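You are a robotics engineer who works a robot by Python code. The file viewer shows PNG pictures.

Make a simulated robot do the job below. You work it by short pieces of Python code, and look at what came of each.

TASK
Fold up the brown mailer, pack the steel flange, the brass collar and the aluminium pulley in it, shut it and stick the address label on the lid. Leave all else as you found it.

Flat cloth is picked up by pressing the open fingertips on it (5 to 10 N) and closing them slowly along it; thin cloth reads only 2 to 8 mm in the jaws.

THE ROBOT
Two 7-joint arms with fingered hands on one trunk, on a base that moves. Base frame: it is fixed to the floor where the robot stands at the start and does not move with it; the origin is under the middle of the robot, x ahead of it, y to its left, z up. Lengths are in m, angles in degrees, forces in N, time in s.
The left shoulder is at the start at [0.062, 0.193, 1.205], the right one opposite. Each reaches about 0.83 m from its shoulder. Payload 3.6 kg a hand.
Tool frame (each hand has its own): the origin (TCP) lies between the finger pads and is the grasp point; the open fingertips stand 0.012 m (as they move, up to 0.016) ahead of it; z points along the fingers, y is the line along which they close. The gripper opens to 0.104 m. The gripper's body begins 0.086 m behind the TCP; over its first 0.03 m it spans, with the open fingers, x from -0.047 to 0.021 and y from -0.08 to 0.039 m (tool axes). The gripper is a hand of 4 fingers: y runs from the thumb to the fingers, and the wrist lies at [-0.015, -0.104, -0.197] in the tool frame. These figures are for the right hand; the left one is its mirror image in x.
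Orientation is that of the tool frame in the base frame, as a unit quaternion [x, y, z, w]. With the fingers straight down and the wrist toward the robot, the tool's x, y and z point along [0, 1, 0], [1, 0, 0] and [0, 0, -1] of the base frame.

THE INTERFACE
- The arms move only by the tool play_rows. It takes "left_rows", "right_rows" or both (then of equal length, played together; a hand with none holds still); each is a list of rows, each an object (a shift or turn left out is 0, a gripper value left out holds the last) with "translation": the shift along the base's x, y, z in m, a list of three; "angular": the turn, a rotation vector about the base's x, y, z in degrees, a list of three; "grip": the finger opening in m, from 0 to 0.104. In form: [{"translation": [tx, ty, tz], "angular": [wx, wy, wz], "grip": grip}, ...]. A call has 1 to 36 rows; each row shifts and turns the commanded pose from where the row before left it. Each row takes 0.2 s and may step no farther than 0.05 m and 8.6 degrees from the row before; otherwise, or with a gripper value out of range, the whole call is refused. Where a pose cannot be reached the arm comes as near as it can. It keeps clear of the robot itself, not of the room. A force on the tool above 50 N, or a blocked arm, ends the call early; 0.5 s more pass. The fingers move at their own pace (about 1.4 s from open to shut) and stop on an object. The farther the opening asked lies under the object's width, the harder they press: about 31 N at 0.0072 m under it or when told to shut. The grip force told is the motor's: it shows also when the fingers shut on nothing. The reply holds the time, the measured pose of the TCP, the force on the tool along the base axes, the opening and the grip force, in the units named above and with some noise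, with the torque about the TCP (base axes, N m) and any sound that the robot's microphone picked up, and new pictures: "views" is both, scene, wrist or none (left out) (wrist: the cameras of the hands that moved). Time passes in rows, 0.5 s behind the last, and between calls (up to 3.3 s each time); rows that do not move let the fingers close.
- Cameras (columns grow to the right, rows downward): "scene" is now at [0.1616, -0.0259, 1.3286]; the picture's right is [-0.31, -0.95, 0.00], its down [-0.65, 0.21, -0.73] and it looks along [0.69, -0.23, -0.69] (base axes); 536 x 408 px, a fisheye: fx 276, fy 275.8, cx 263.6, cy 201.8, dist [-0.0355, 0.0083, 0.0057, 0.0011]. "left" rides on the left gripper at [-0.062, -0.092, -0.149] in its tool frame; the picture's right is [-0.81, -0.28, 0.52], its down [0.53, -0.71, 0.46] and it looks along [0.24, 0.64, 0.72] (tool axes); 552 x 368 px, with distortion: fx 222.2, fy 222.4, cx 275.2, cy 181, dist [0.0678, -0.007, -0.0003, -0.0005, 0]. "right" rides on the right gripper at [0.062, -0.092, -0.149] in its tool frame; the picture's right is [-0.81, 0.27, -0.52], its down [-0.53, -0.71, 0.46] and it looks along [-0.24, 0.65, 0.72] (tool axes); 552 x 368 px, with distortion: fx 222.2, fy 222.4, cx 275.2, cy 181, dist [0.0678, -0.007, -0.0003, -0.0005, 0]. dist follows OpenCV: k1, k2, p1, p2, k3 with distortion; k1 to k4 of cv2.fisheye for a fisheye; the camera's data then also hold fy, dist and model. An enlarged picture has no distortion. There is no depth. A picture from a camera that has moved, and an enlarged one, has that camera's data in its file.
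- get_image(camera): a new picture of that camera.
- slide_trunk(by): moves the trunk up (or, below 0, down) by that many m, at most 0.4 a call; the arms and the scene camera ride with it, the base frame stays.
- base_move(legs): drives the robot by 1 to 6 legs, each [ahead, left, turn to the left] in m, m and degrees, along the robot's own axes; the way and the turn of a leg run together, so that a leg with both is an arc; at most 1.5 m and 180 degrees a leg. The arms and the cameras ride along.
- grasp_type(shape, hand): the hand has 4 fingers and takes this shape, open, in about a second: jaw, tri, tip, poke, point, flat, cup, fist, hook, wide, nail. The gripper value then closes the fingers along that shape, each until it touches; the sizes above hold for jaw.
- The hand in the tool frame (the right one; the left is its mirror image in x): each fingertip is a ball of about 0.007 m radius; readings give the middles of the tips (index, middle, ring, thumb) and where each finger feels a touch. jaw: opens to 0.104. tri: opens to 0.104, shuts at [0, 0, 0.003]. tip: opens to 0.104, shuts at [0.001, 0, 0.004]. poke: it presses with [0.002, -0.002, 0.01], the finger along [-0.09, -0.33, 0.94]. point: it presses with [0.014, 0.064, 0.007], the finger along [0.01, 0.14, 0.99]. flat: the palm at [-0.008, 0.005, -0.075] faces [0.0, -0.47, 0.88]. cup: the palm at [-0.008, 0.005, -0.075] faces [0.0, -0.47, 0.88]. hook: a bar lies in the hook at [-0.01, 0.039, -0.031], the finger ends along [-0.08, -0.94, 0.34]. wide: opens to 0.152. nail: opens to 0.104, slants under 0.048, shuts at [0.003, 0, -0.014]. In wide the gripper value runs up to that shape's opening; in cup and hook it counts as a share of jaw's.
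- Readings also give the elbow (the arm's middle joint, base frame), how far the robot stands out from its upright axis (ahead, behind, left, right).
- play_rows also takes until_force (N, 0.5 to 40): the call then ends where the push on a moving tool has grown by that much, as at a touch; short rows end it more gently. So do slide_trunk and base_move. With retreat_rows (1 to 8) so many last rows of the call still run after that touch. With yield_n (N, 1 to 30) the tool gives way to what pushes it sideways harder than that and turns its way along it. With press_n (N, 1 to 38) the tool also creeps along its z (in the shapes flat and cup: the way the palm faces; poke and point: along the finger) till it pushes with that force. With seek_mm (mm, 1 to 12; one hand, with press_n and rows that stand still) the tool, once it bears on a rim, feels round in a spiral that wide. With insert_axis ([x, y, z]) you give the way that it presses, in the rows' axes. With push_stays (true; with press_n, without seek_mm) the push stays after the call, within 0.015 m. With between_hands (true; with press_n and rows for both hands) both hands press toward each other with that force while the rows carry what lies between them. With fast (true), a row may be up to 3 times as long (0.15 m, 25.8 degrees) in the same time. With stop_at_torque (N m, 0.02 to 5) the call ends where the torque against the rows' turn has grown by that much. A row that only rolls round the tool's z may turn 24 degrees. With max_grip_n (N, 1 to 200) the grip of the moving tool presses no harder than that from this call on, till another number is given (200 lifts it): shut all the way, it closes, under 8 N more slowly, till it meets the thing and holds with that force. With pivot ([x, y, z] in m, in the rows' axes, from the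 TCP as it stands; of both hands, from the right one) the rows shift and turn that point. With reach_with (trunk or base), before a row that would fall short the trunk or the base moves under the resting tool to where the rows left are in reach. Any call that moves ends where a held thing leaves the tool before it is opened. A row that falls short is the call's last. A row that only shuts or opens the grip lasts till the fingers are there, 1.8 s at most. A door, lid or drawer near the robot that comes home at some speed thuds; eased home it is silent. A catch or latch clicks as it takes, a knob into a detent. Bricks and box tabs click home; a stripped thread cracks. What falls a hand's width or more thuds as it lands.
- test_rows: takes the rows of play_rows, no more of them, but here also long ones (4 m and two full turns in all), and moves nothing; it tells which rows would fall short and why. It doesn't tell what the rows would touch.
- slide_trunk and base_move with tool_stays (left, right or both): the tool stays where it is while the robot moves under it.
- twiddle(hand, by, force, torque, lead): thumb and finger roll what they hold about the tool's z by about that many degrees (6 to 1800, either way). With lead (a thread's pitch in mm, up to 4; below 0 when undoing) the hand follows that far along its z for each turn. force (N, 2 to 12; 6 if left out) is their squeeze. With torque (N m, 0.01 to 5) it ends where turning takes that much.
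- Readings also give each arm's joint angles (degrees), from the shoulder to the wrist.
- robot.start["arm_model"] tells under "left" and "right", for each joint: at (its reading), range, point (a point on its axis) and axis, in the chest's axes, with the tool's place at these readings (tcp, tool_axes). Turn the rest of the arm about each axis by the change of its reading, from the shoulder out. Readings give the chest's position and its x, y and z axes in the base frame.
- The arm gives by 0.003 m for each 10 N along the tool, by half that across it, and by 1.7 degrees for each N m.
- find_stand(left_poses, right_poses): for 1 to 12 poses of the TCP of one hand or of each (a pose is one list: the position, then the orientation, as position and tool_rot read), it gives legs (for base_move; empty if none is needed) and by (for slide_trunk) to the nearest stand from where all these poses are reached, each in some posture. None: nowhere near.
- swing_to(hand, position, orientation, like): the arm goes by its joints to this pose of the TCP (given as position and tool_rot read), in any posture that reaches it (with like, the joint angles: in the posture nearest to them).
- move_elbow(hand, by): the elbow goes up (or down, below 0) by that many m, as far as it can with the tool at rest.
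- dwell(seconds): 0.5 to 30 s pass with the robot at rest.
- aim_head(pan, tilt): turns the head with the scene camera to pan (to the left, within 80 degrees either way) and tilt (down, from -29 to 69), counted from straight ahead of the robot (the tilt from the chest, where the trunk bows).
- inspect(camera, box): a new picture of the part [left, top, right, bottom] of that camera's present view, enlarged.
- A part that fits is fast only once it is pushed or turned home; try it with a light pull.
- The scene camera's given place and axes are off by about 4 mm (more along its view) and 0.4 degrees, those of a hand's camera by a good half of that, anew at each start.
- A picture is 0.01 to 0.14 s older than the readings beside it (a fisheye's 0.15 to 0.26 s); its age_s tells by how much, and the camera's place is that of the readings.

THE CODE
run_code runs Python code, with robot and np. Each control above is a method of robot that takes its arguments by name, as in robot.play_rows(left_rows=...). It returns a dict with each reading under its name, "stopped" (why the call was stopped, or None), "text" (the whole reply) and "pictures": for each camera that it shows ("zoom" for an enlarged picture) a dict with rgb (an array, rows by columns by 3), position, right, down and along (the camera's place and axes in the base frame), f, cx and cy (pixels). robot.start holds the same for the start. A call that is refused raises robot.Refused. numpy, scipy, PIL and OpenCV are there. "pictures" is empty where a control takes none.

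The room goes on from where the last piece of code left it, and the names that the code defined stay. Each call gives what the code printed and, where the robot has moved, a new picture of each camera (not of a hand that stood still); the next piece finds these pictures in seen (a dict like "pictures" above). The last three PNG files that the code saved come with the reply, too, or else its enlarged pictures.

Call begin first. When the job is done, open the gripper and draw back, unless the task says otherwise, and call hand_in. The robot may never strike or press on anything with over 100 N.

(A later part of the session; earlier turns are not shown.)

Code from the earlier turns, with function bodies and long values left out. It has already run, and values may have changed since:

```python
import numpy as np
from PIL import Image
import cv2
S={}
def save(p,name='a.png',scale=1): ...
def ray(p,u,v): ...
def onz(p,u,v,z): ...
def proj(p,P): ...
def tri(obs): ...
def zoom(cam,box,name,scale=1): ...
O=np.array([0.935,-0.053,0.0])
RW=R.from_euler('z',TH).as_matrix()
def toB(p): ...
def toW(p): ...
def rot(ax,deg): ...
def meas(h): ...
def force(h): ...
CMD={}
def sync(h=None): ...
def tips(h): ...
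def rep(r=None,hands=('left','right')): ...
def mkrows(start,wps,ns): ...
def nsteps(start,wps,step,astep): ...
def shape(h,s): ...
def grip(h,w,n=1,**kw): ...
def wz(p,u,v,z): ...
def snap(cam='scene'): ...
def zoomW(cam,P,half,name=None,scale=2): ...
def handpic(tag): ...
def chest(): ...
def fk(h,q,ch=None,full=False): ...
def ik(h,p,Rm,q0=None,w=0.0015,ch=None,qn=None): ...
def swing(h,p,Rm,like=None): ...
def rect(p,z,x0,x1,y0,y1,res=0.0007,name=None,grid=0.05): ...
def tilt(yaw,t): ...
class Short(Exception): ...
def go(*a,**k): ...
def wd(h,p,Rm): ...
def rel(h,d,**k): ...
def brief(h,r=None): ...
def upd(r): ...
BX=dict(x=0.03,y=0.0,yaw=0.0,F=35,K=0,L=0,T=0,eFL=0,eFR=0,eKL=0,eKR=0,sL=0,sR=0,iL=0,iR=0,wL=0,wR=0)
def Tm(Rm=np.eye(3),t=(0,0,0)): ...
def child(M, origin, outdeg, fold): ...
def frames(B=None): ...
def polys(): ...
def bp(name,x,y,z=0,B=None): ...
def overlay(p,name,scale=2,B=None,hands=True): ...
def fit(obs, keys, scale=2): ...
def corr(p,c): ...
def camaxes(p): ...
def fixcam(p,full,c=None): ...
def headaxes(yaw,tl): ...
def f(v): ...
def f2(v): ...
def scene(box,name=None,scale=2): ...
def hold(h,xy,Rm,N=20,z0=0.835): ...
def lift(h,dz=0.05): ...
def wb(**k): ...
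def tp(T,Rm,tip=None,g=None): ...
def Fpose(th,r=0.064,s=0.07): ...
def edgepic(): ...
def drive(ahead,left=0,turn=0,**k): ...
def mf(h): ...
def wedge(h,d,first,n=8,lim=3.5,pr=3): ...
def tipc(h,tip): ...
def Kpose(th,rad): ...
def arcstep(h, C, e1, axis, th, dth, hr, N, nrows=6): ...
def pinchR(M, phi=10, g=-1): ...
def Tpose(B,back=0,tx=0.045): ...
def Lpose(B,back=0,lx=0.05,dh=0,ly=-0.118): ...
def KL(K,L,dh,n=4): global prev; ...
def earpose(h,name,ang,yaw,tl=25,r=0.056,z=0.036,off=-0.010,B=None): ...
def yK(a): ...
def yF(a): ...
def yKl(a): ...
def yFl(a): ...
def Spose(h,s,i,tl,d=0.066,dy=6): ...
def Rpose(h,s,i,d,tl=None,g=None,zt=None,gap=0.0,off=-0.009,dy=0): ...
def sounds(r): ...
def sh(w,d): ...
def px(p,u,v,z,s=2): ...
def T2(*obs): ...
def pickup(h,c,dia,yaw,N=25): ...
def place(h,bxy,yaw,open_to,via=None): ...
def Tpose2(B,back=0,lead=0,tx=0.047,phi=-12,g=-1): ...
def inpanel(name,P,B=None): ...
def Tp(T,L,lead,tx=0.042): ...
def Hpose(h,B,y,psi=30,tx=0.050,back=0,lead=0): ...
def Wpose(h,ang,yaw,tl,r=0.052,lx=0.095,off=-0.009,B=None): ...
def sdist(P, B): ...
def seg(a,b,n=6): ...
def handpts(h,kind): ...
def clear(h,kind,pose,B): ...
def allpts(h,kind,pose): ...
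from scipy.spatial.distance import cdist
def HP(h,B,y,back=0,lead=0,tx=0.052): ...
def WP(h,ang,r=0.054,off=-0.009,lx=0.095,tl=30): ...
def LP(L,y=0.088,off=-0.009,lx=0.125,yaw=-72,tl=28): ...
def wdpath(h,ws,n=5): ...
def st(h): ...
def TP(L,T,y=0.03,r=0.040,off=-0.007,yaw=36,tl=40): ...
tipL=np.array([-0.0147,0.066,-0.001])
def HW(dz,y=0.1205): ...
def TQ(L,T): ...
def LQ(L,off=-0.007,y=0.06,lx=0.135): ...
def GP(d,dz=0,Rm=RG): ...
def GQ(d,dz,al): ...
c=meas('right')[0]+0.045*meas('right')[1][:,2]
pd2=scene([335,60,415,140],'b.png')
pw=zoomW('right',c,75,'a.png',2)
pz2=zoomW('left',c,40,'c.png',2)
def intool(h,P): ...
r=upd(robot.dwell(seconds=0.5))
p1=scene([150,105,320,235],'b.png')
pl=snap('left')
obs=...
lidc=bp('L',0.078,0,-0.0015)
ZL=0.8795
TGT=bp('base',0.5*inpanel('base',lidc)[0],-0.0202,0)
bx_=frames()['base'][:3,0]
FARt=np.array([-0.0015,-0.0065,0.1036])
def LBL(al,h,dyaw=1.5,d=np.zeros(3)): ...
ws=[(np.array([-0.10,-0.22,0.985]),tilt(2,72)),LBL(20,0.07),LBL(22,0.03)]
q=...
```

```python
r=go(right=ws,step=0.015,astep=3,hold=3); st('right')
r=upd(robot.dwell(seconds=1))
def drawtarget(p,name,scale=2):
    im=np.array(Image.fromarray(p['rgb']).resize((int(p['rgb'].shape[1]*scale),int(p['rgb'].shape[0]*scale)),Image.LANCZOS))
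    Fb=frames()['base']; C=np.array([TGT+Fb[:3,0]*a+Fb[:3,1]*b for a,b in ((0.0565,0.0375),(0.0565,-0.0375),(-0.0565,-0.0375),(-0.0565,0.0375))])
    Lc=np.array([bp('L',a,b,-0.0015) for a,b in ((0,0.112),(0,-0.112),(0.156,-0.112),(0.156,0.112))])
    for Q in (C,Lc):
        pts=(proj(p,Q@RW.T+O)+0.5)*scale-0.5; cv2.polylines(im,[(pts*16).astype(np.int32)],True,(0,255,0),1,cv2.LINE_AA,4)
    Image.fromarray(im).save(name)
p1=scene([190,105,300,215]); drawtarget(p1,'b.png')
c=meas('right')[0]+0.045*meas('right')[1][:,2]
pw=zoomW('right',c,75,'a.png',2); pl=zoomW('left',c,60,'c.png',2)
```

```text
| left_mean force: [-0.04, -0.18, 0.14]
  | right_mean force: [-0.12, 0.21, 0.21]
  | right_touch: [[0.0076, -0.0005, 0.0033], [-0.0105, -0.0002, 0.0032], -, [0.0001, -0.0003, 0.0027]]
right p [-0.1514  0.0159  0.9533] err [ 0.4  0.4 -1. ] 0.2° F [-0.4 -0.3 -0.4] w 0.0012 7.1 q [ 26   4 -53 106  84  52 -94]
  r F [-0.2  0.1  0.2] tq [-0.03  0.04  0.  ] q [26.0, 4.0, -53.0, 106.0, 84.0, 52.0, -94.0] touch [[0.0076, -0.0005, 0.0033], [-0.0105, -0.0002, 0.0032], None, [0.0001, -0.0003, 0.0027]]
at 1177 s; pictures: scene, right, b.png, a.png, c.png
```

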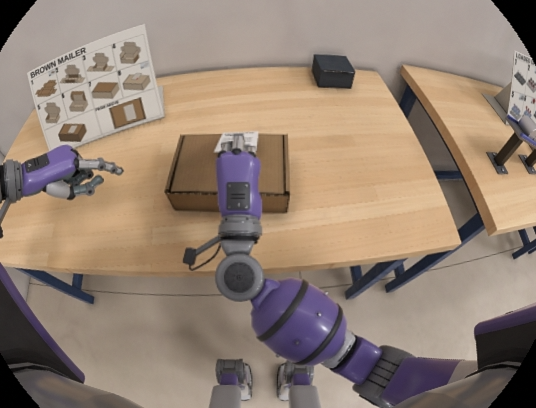

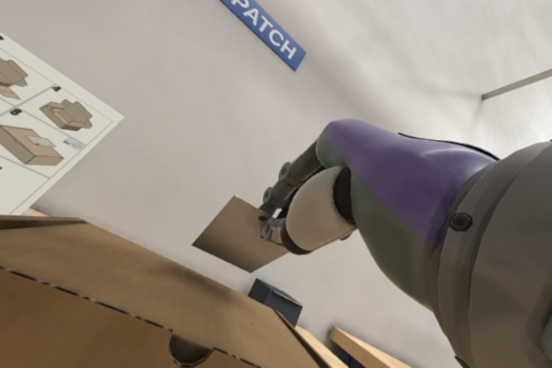

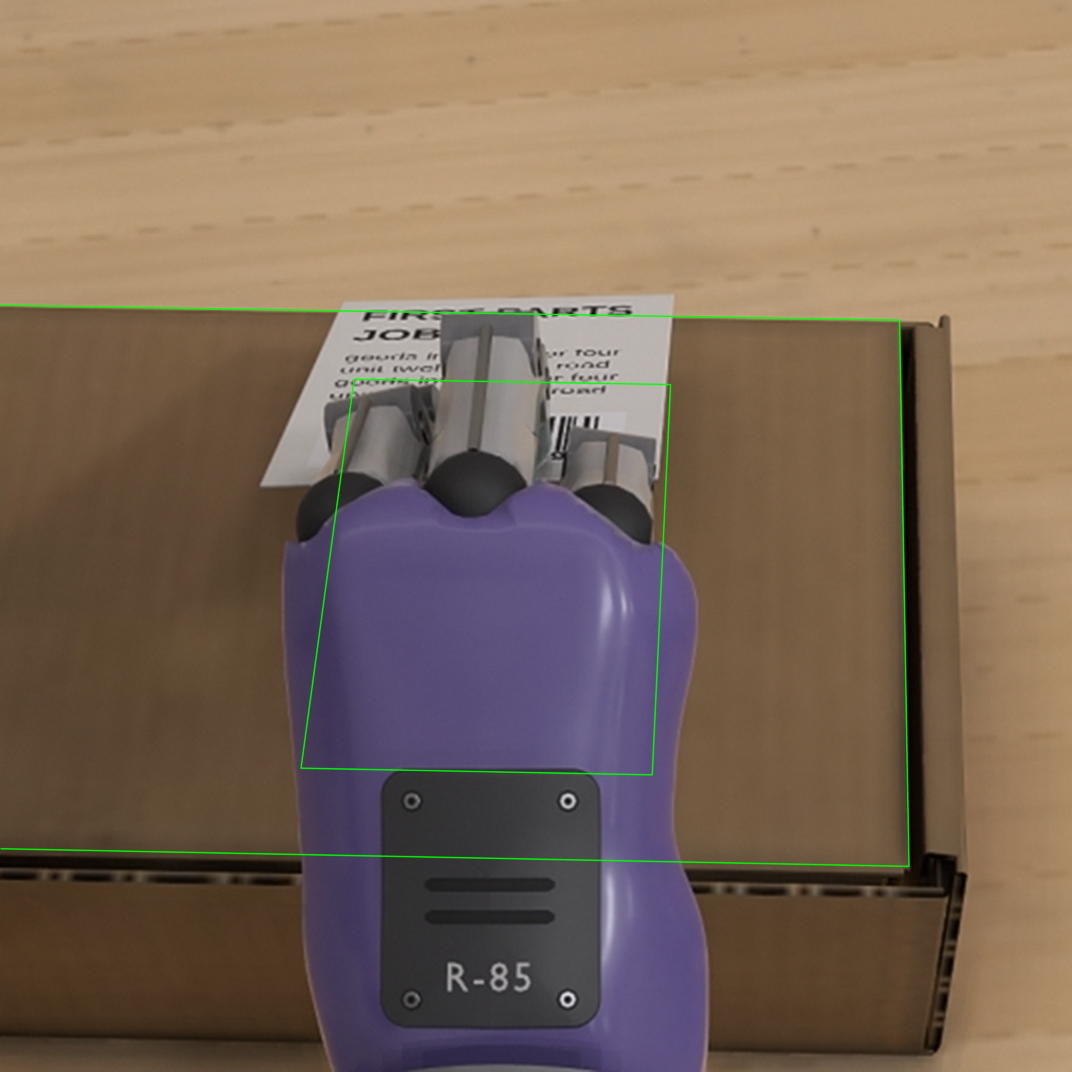

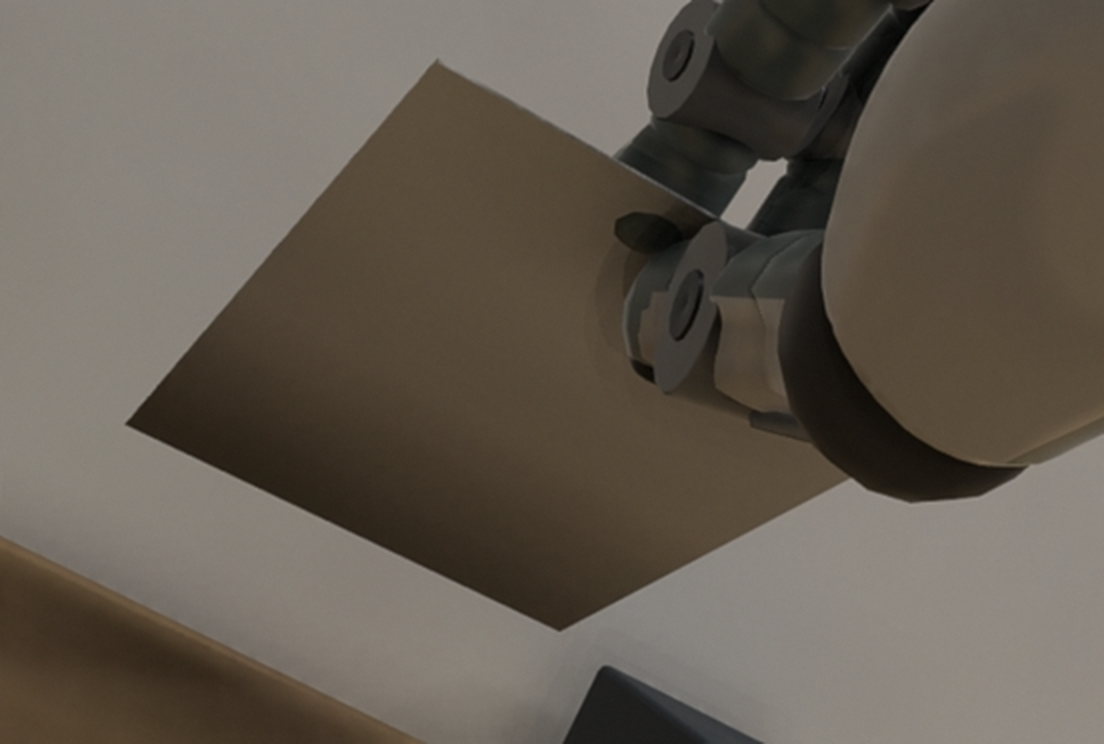

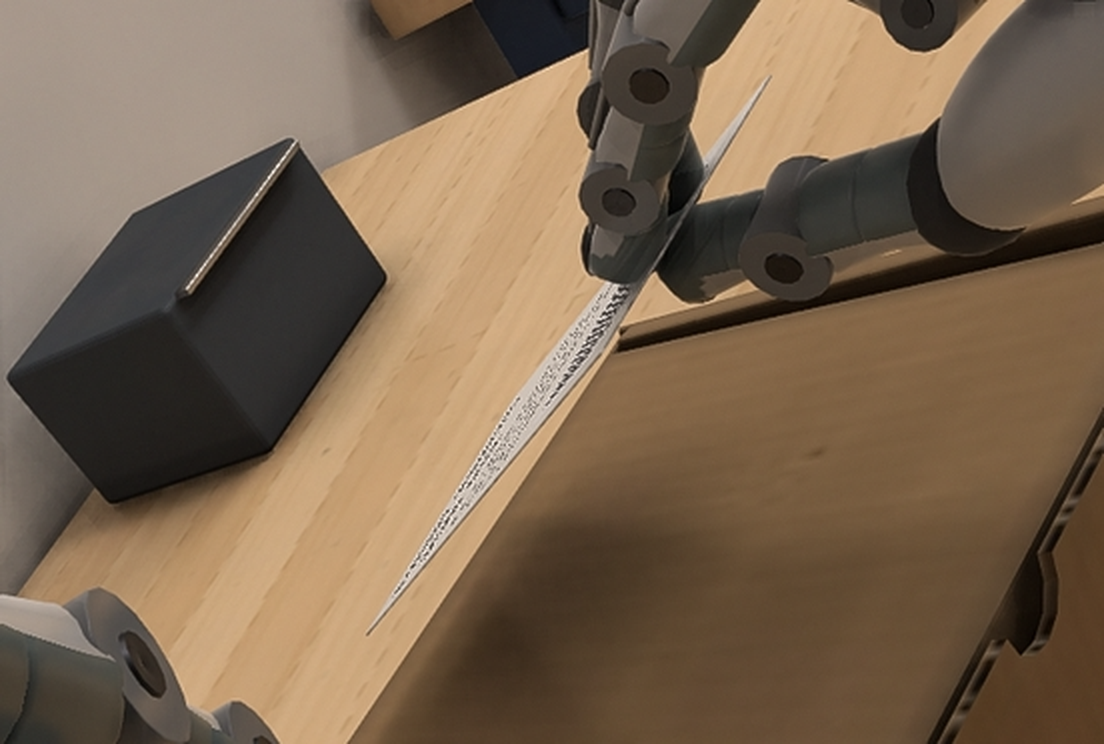

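```python
Cs={}
for n,a,b in (('FL',(343,302),(126,424)),('FR',(674,295),(560,631)),('NL',(260,486),(437,62))):
    P,e=T2((p1,*a),(pw,*b)); Cs[n]=P; print(n,inpanel('base',P).round(4),e,intool('right',P).round(4))
print('FL by left cam',inpanel('base',T2((p1,343,302),(pl,367,635))[0]).round(4),'NR',inpanel('base',T2((pl,770,77),(p1,655,478))[0]).round(4))
v=inpanel('base',Cs['FL'])-inpanel('base',Cs['NL']); print('yaw long',np.degrees(np.arctan2(v[1],v[0])),np.linalg.norm(v))
v=inpanel('base',Cs['FL'])-inpanel('base',Cs['FR']); print('yaw short',np.degrees(np.arctan2(-v[0],v[1])),'roll',np.degrees(np.arctan2(v[2],v[1])),np.linalg.norm(v))
print('target',inpanel('base',TGT))
```

```text
FL [0.0565 0.0189 0.1019] [0.0023 0.0023] [ 0.0374 -0.0098  0.1062]
FR [ 0.0596 -0.0569  0.1035] [0.0024 0.0024] [-0.0384 -0.0078  0.1069]
NL [-0.0448  0.0175  0.1527] [0.002 0.002] [ 0.0383 -0.0009 -0.0068]
FL by left cam [0.0569 0.0172 0.1034] NR [-0.0433 -0.0593  0.1571]
yaw long 0.8130991648626217 0.11333371625021481
yaw short 2.3623577127308155 roll -1.1856387620208466 0.07591183984044725
target [-0.0006 -0.0202  0.077 ]
at 1177 s; pictures: none, as the robot has not moved
```

```python
Ecur=0.5*(Cs['FL']+Cs['FR']); FARt=intool('right',Ecur); print(FARt)
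FARt=CMD['right'][1].T@(Ecur-CMD['right'][0]); print(FARt)
yw=BX['yaw']+0.3
E=TGT+0.0565*bx_; E[2]=0.8800
pin=np.array([0,0,0.003]); ll=np.linalg.norm((FARt-pin)[1:]); b0=22+np.degrees(np.arctan2(-FARt[1],FARt[2]-0.003)); print(ll,b0)
w1=tp(E+np.array([0,0,0.008]),tilt(yw,68),FARt); w2=tp(E,tilt(yw,68),FARt)
def ARC(be,al):
    Rm=tilt(yw,90-al); hd=np.array([np.cos(np.radians(yw)),np.sin(np.radians(yw)),0]); lf=np.array([-hd[1],hd[0],0])
    return tp(E-hd*ll*np.cos(np.radians(be))+np.array([0,0,ll*np.sin(np.radians(be))])-lf*FARt[0],Rm,pin)
print((ARC(b0,22)[0]-w2[0]).round(4))
r=go(right=[w1,w2],step=0.003,astep=1,hold=2,quiet=True); st('right'); sounds(r)
r=go(right=[ARC(22,23.5),ARC(18,25.5),ARC(14.5,27)],step=0.002,astep=1,hold=3,quiet=True); st('right'); sounds(r)
r=upd(robot.dwell(seconds=0.5))
p1=scene([190,105,300,215]); drawtarget(p1,'b.png')
c=meas('right')[0]+0.03*meas('right')[1][:,2]
pw=zoomW('right',c,75,'a.png',2); pl=zoomW('left',c,60,'c.png',2)
print(inpanel('base',tips('right')[3]))
```

```text
[-0.0005 -0.0088  0.1065]
[-0.0004 -0.0096  0.1073]
0.10469880114670221 27.280654880893778
[0. 0. 0.]
  r F [-0.5 -0.6  0.3] tq [ 0.01  0.   -0.02] q [26.0, 4.0, -54.0, 100.0, 80.0, 54.0, -89.0] touch [[0.0078, 0.0005, 0.0028], [-0.0095, 0.0005, 0.0029], None, [0.0001, -0.0002, 0.0031]]
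  r F [ 0.1  0.1 -0. ] tq [ 0.01 -0.02 -0.02] q [24.0, 4.0, -54.0, 101.0, 85.0, 54.0, -92.0] touch [[0.0081, 0.0002, 0.003], [-0.009, 0.0002, 0.0042], None, [0.0, -0.001, 0.0011]]
[-0.0493 -0.0186  0.0982]
at 1183 s; pictures: scene, right, b.png, a.png, c.png
```

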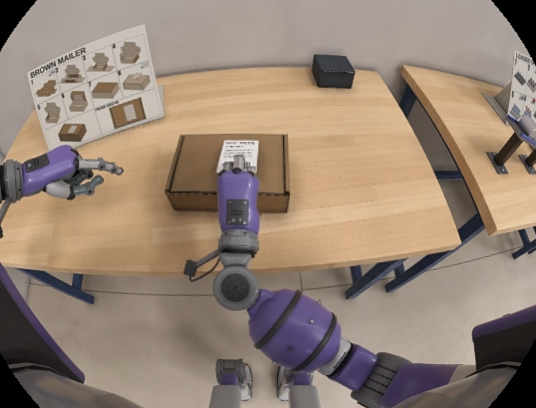

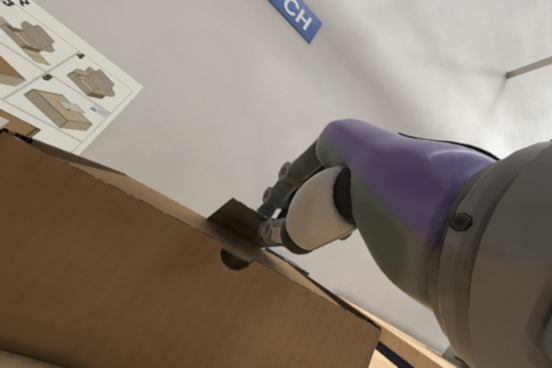

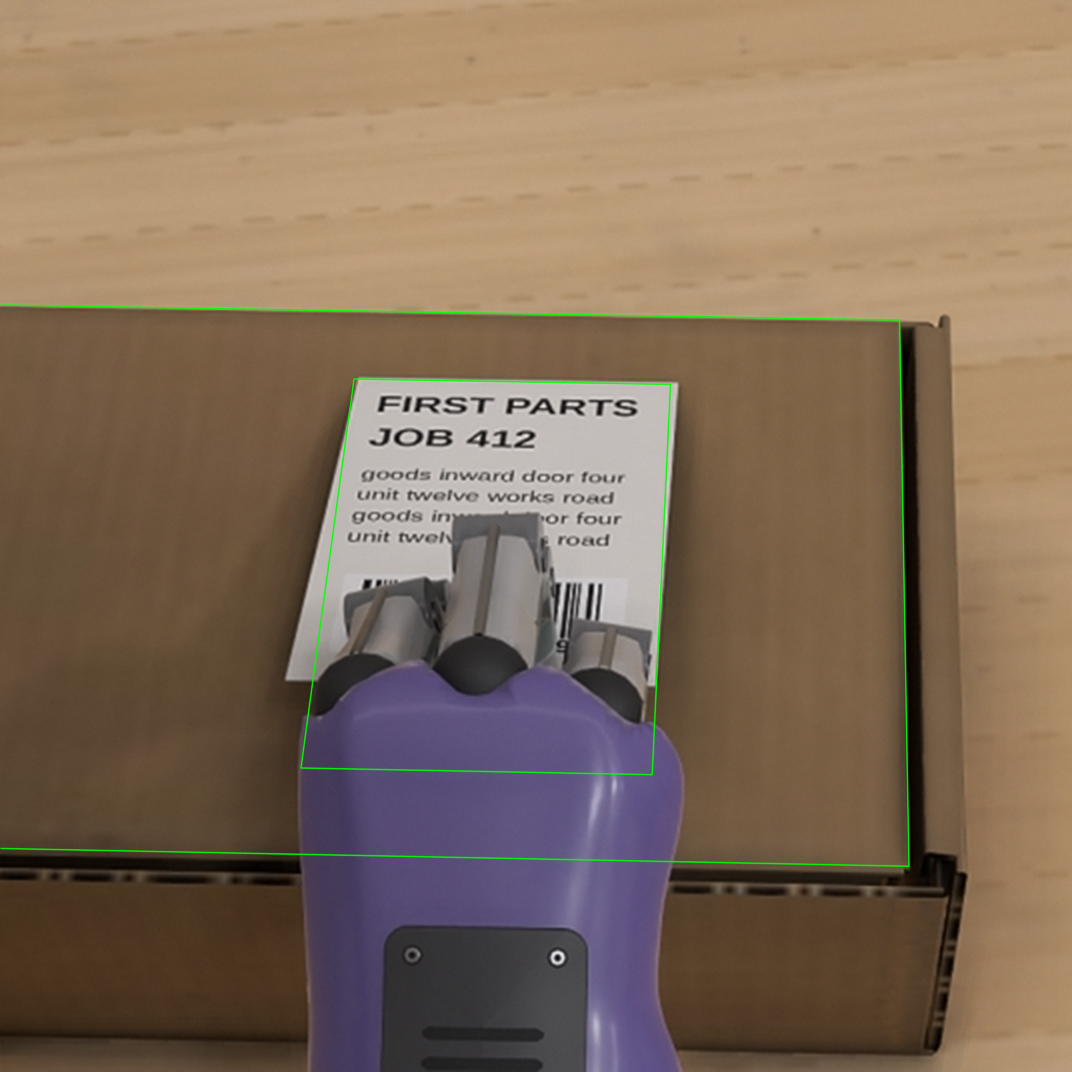

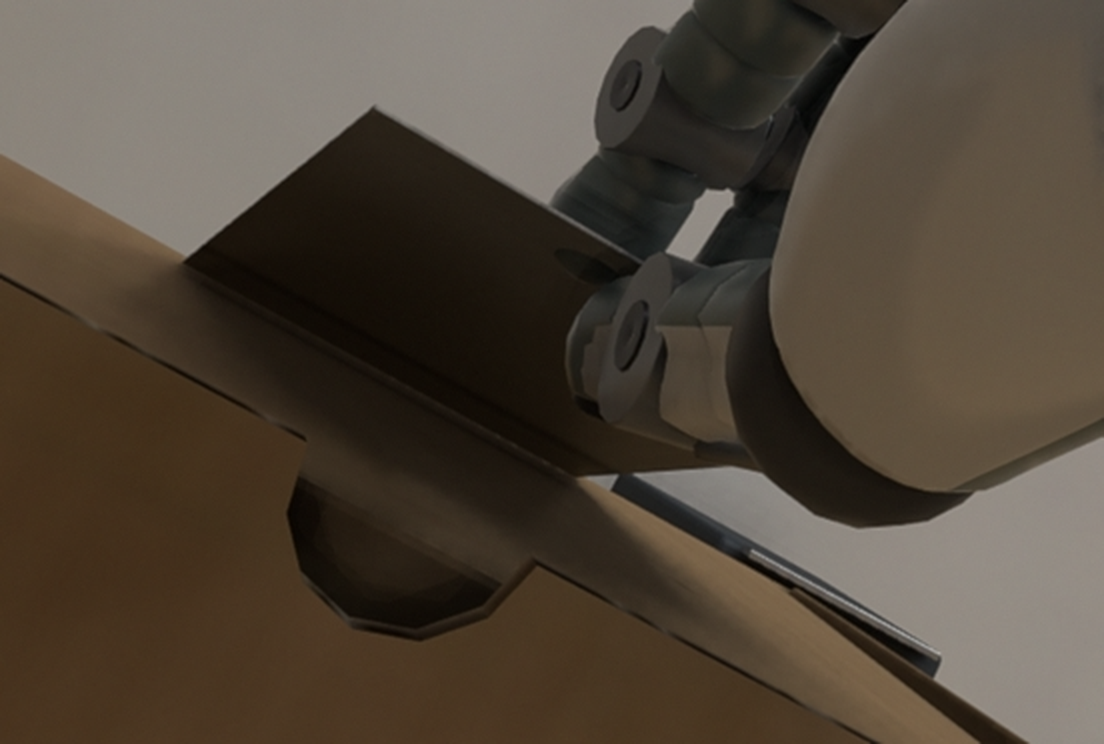

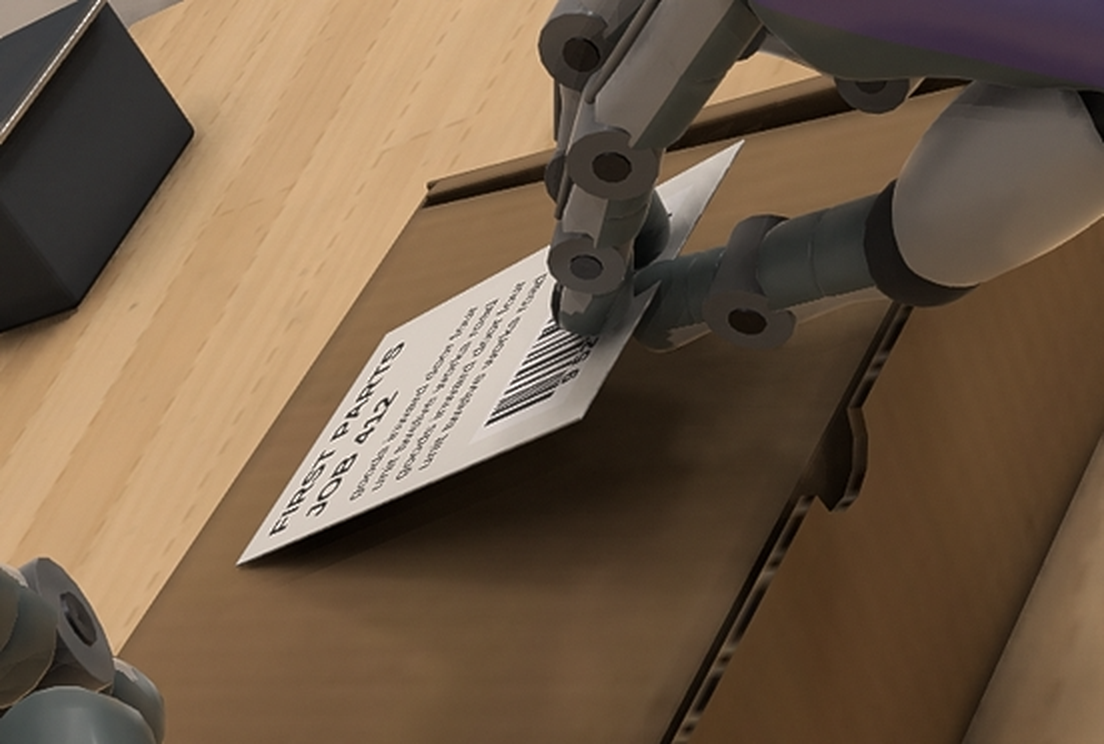

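```python
r=go(right=[ARC(12,28)],step=0.002,astep=1,hold=2,quiet=True); st('right')
def PL(x,y,z,yaw=-72,tl=10): return tp(bp('base',x,y,z),tilt(yaw,tl),tipL)
ws=[PL(0.03,0.16,0.16),PL(0.048,-0.02,0.125),PL(0.048,-0.02,0.097)]
print(wdpath('left',ws,3),[int(1000*cdist(allpts('left','point',w),allpts('right','jaw',CMD['right'])).min()) for w in ws],[clear('left','point',w,BX) for w in ws[-1:]])
go(left=ws,step=0.025,hold=2)
r=go(left=[PL(0.048,-0.02,0.083)],step=0.0012,until_force=1.5,quiet=True); r=rel('left',[0,0,0],hold=4,quiet=True); st('left'); st('right'); sounds(r); print(inpanel('base',tips('left')[0]))
p1=scene([190,105,300,215]); drawtarget(p1,'b.png'); pw=zoomW('right',c,75,'a.png',2)
```

```text
r F [0.1 0.3 0.3] tq [ 0.03 -0.02  0.  ] q [23.0, 4.0, -53.0, 101.0, 85.0, 54.0, -93.0] touch [[0.0072, 0.0001, 0.0051], [-0.0094, 0.0002, 0.0038], None, [0.0005, -0.0022, 0.0009]]
[0.417, 0.523, 0.498, 0.489, 0.493, 0.497] [204, 102, 98] [{'shaft': ('L', 38), 'curl': ('L', 51), 'thumb': ('L', 35), 'palm': ('K', 111), 'cam': ('tL', 138)}]
  | left_mean force: [0.58, -0.08, 0.0]
  | right_mean force: [0.1, -0.19, 0.3]
  | right_touch: [[0.0078, 0.0005, 0.0049], [-0.0096, -0.0001, 0.0045], -, [0.0001, -0.001, 0.0008]]
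left p [-0.0713  0.0802  0.8894] err [ 0.8 -0.9  2.3] 0.2° F [-0.2 -0.1  0.1] w 0.096 0.2 q [ 67  33 -36  81  83 -70 -50]
STOPPED: stopped in row 12 (left hand): the force on the tool changed by as much as was asked; the commanded pose now lies on the row's line, as far along as the tool got
  | left_touch: [[-0.0154, 0.0616, 0.0051], -, -, -]
  | right_touch: [[0.0095, -0.0003, 0.0051], [-0.009, 0.0002, 0.0055], -, [-0.0002, -0.0011, 0.0005]]
  | stopped in row 12 (left hand): the force on the tool changed by as much as was asked; the commanded pose now lies on the row's line, as far along as the tool got
left p [-0.0724  0.0814  0.8777] err [0. 0. 0.] 0.0° F [0.7 0.8 1.8] w 0.0 0.2 q [ 66  33 -36  80  83 -69 -52]
  l F [0.2 0.4 1.6] tq [-0.04  0.02  0.03] q [66.0, 33.0, -36.0, 80.0, 83.0, -69.0, -52.0] touch [[-0.0148, 0.0622, 0.0041], None, None, None]
  r F [-0.4 -0.1  0.2] tq [-0.04 -0.05  0.01] q [23.0, 3.0, -53.0, 101.0, 85.0, 54.0, -93.0] touch [[0.0086, 0.0003, 0.005], [-0.0094, -0.0001, 0.0047], None, [0.0001, -0.0022, 0.001]]
[ 0.047  -0.0163  0.0874]
at 1192 s; pictures: scene, right, left, b.png, a.png
```

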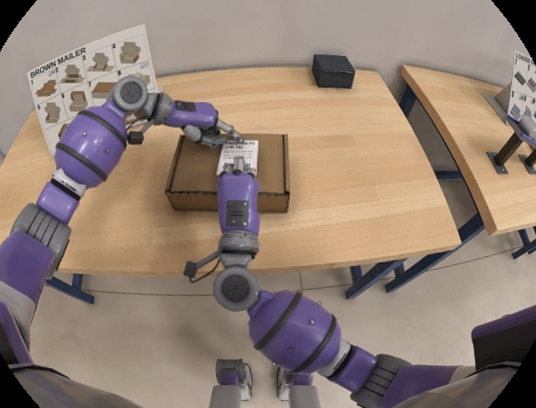

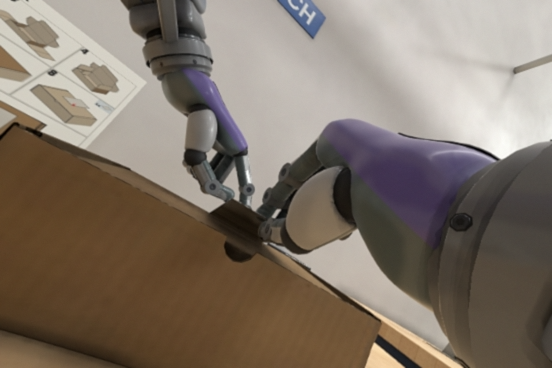

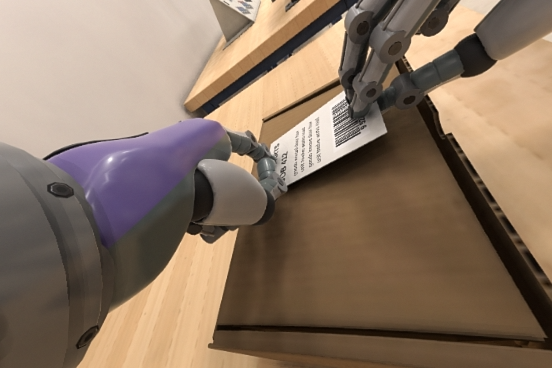

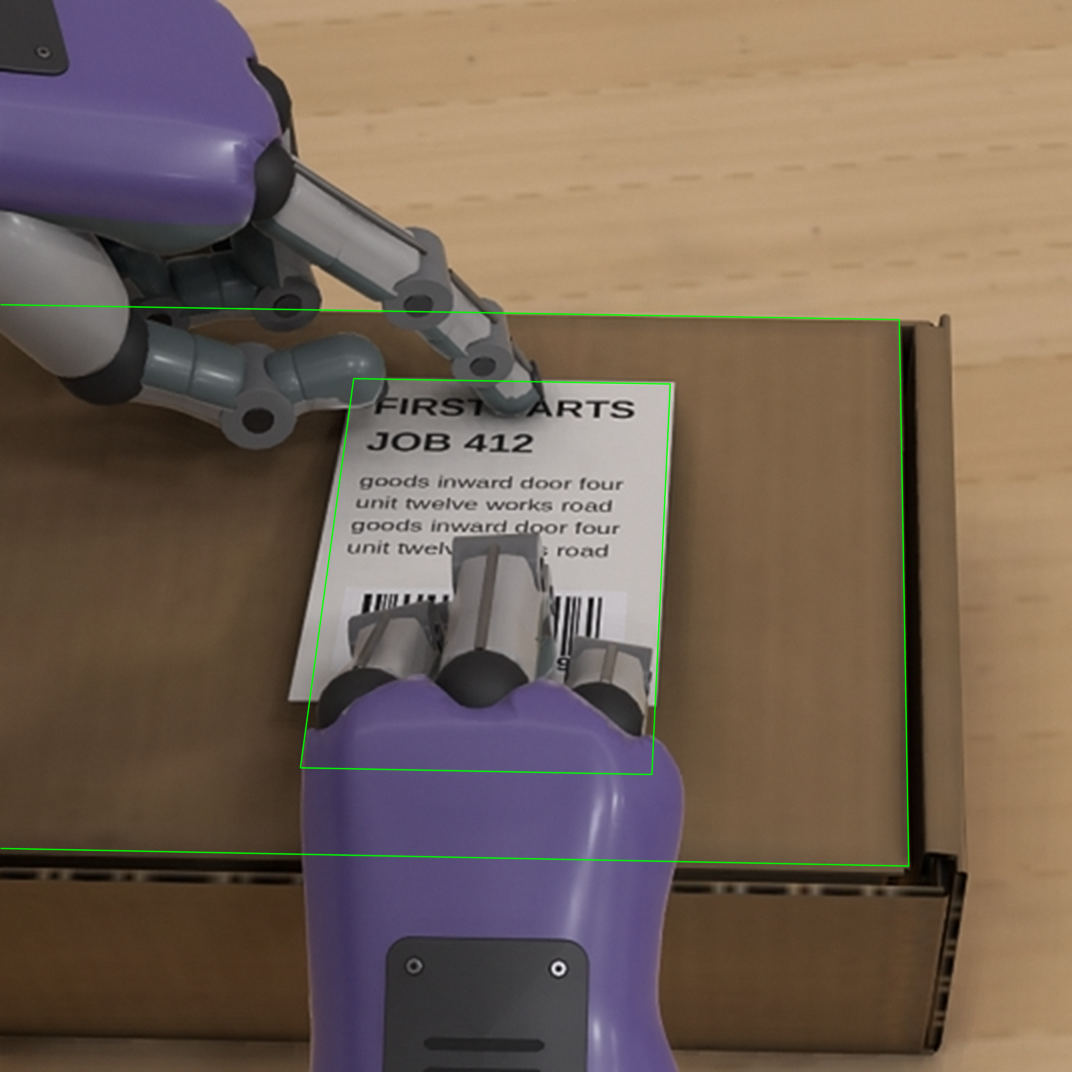

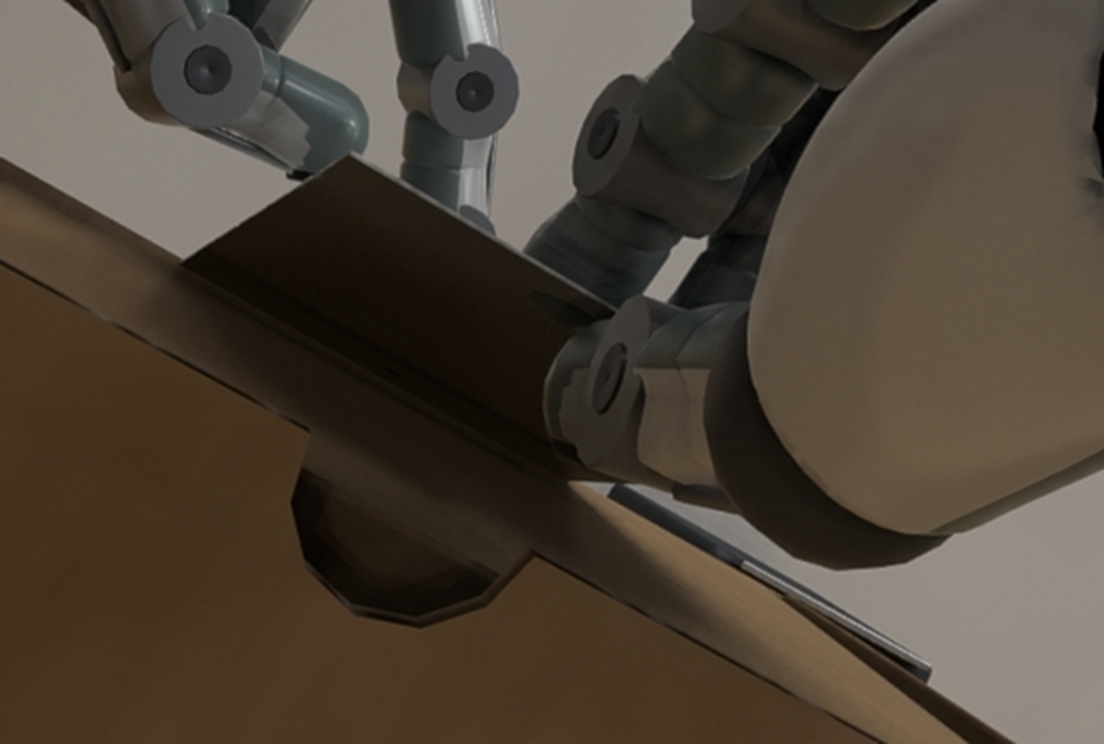

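```python
P,Rm=CMD['right']
r=go(right=[(P+np.array([0,0,0.003]),Rm,0.012)],hold=4,quiet=True); st('right'); st('left')
r=go(right=[(P+np.array([-0.018,0,0.004]),Rm,0.012),(P+np.array([-0.04,0,0.02]),Rm,0.012)],step=0.003,hold=3,quiet=True); st('right'); st('left'); sounds(r)
r=upd(robot.dwell(seconds=0.5))
p1=scene([190,105,300,215]); drawtarget(p1,'b.png'); pl=snap('left'); save(pl,'a.png',2)
```

```text
r F [-0.1  0.  -0.1] tq [ 0.02 -0.02  0.01] q [23.0, 3.0, -53.0, 102.0, 86.0, 54.0, -94.0] touch None
  l F [ 0.2 -0.   1.1] tq [-0.07  0.01  0.03] q [66.0, 33.0, -36.0, 80.0, 83.0, -69.0, -52.0] touch [[-0.0154, 0.0608, 0.0048], None, None, None]
  r F [0.4 0.2 0.2] tq [0.01 0.   0.01] q [18.0, 4.0, -56.0, 109.0, 84.0, 55.0, -98.0] touch None
  l F [ 0.2 -0.   0. ] tq [-0.01 -0.03  0.02] q [66.0, 33.0, -36.0, 80.0, 83.0, -69.0, -52.0] touch None
at 1198 s; pictures: scene, right, b.png, a.png
```

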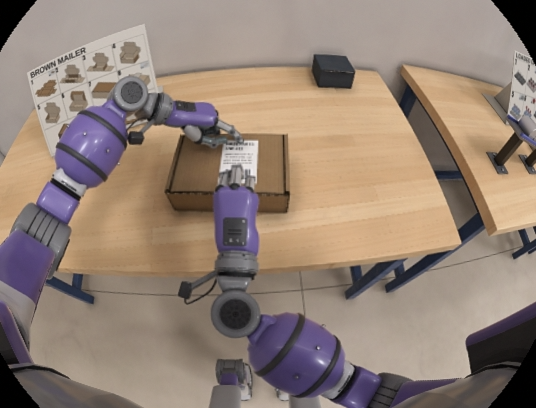

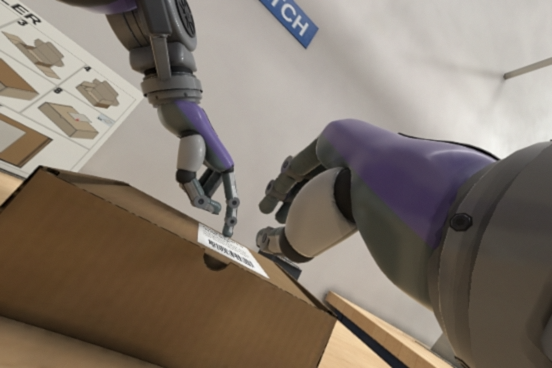

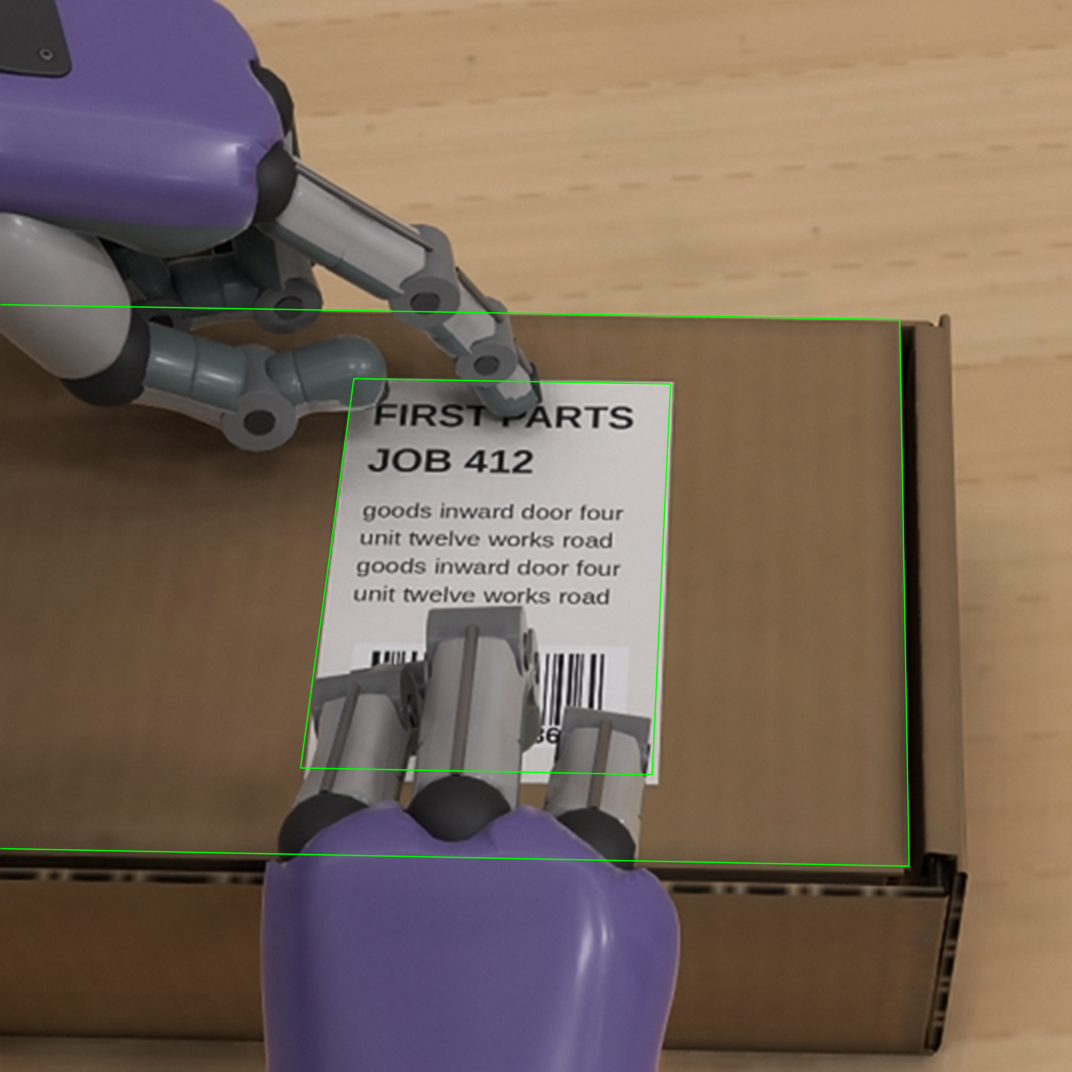

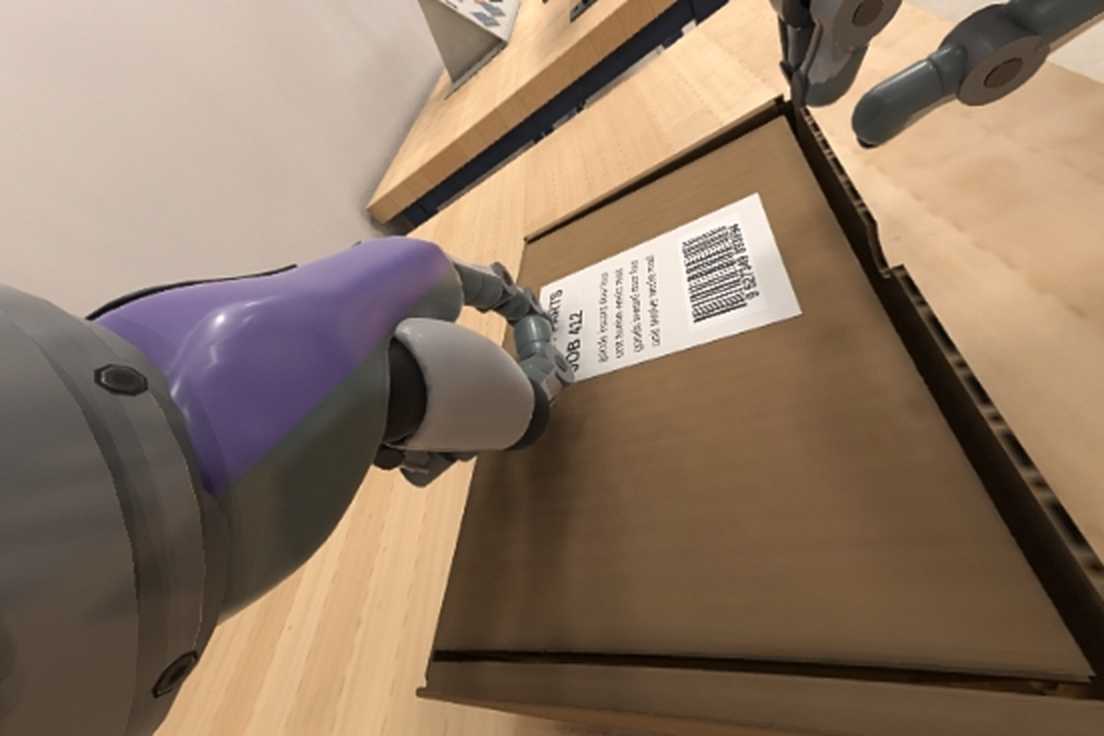

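```python
P,Rm=CMD['right']
ws=[(P+np.array([-0.02,0,0.04]),Rm),(np.array([-0.17,-0.27,0.99]),tilt(5,60))]; print(wdpath('right',ws))
go(right=ws,step=0.025,quiet=True)
def dab(x,y,N=8,t=4):
    go(left=[(CMD['left'][0]+np.array([0,0,0.010]),CMD['left'][1]),PL(x,y,0.096,tl=2)],step=0.015,quiet=True)
    import io,contextlib
    with contextlib.redirect_stdout(io.StringIO()):
        r=go(left=[PL(x,y,0.074,tl=2)],step=0.002,until_force=N*0.6,quiet=True); s1=r['text']
        r=rel('left',[0,0,0],hold=t+3,press_n=N,insert_axis=[0,0,-1],quiet=True)
    print((x,y),'tip',inpanel('base',tips('left')[0]).round(4),'F',(RW.T@np.array(S.get('left_mean force') or S['left_contact_force'])).round(1),[l for l in (s1+'\n'+r['text']).split('\n') if 'sound' in l or 'press' in l])
dab(0.0,-0.020)
p1=scene([190,105,300,215]); drawtarget(p1,'b.png')
```

```text
[0.387, 0.378, 0.37, 0.361, 0.315, 0.285, 0.274, 0.286]
(0.0, -0.02) tip [-0.0005 -0.019   0.0806] F [-0.4  1.3  6.4] []
at 1207 s; pictures: scene, right, left, b.png
```

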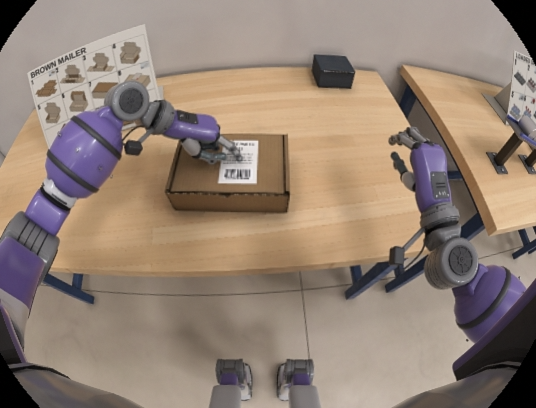

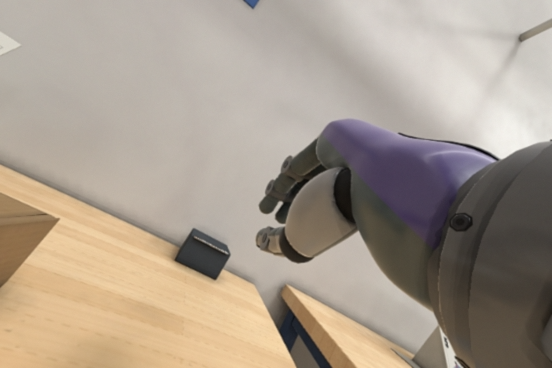

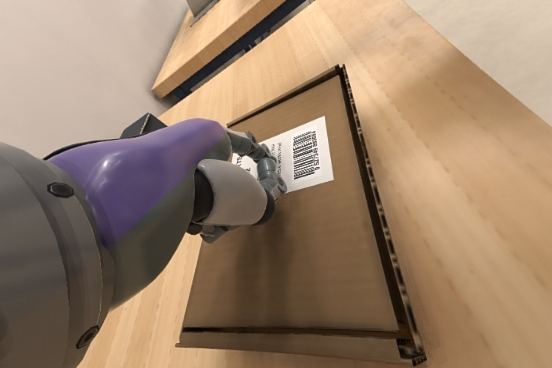

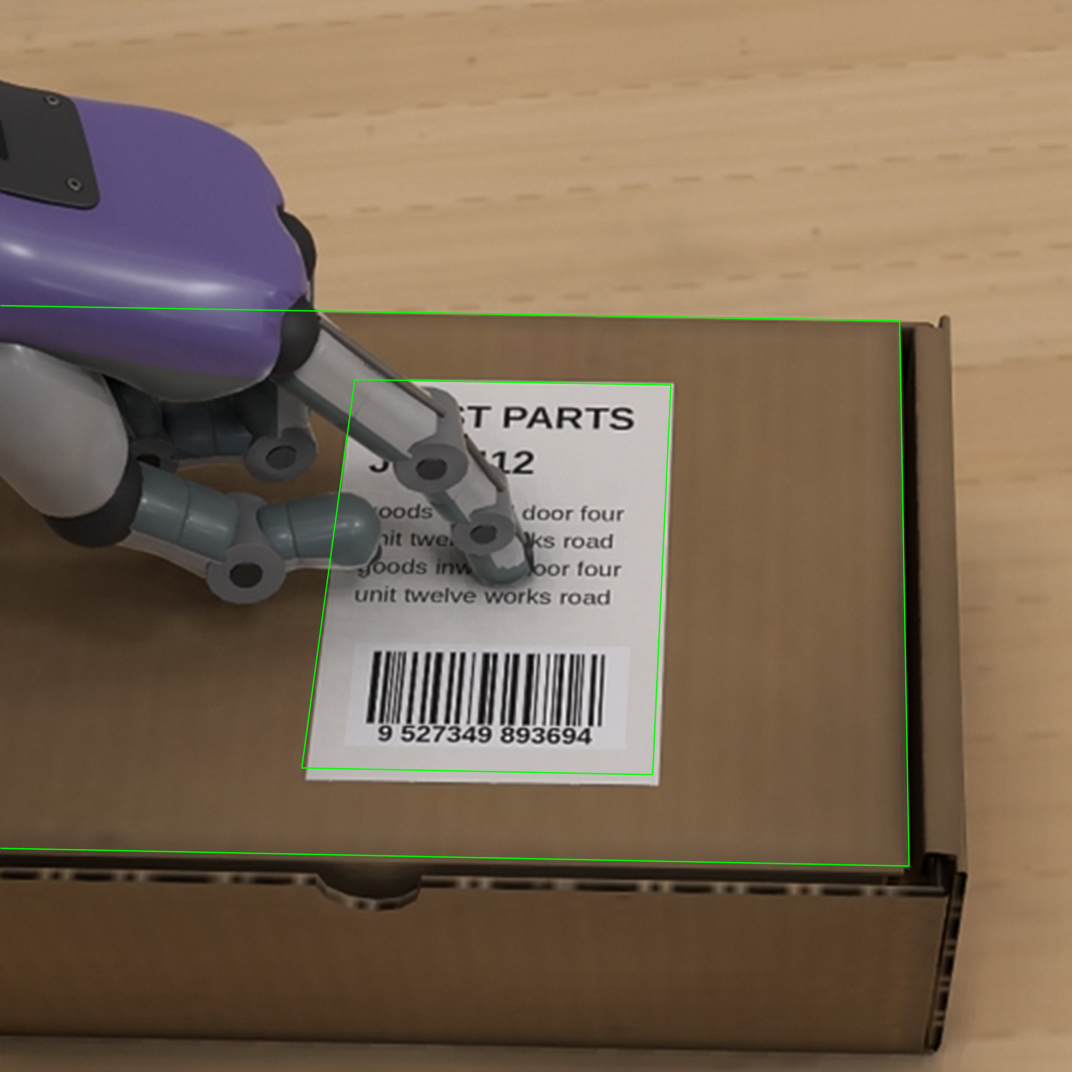

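```python
for x,y in [(0.0,-0.020),(0.043,-0.020),(0.043,0.005),(0.015,0.005),(-0.015,0.005),(-0.044,0.005),(-0.044,-0.020),(-0.044,-0.046),(-0.015,-0.046),(0.015,-0.046),(0.043,-0.046),(0.02,-0.020),(-0.022,-0.020)]:
    dab(x,y,N=10,t=6)
go(left=[(CMD['left'][0]+np.array([0,0,0.015]),CMD['left'][1]),PL(0.0,0.16,0.15)],step=0.02,hold=2)
r=upd(robot.dwell(seconds=0.5))
p1=scene([160,110,300,230],'a.png'); drawtarget(p1,'b.png')
```

```text
(0.0, -0.02) tip [ 0.0005 -0.0171  0.0807] F [-1.9  1.9  8.5] []
resync left [ 0.0009  0.0006 -0.0057]
(0.043, -0.02) tip [ 0.0426 -0.0147  0.0818] F [-0.4  2.5  8.2] []
resync left [-0.0013 -0.0008 -0.0037]
(0.043, 0.005) tip [0.0433 0.0062 0.082 ] F [-2.1  2.5  8.5] []
resync left [-0.0023  0.0016 -0.0045]
(0.015, 0.005) tip [0.0151 0.0072 0.0813] F [-0.4  2.4  8.3] []
resync left [-0.0007  0.0013 -0.0071]
(-0.015, 0.005) tip [-0.0152  0.008   0.0811] F [-1.1  2.6  8.1] []
resync left [-0.0006 -0.0011 -0.0061]
(-0.044, 0.005) tip [-0.0444  0.0082  0.0802] F [-0.9  2.   8.4] []
resync left [-0.0006  0.0012 -0.0049]
(-0.044, -0.02) tip [-0.0436 -0.0166  0.0794] F [-0.9  2.6  8.4] []
resync left [-0.0017 -0.0011 -0.0037]
(-0.044, -0.046) tip [-0.044  -0.0423  0.0796] F [-1.1  2.5  8.1] []
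resync left [-0.0007 -0.0004 -0.0043]
(-0.015, -0.046) tip [-0.0159 -0.0439  0.0807] F [-1.1  2.4  8.5] []
resync left [-0.0003  0.001  -0.0054]
(0.015, -0.046) tip [ 0.0144 -0.0431  0.0813] F [-1.2  2.2  8.5] []
resync left [-0.0002 -0.0001 -0.0058]
(0.043, -0.046) tip [ 0.0436 -0.0428  0.0839] F [-0.4  1.7  8.6] []
resync left [-0.0003  0.     -0.004 ]
(0.02, -0.02) tip [ 0.0199 -0.0164  0.083 ] F [-1.2  2.7  8. ] []
resync left [-0.002   0.0005 -0.0061]
(-0.022, -0.02) tip [-0.0234 -0.0158  0.0804] F [-0.8  2.4  8.4] []
  | left_mean force: [0.09, 0.08, 0.28]
  | right_mean force: [0.16, -0.02, -0.3]
left p [-0.1175  0.2623  0.9356] err [-1.   0.3 -4.5] 1.5° F [ 0.3 -0.8 -0.9] w 0.0 0.1 q [ 61  52 -22  80  98 -84 -64]
resync left [-0.001   0.0003 -0.0045]
at 1282 s; pictures: scene, left, a.png, b.png
```

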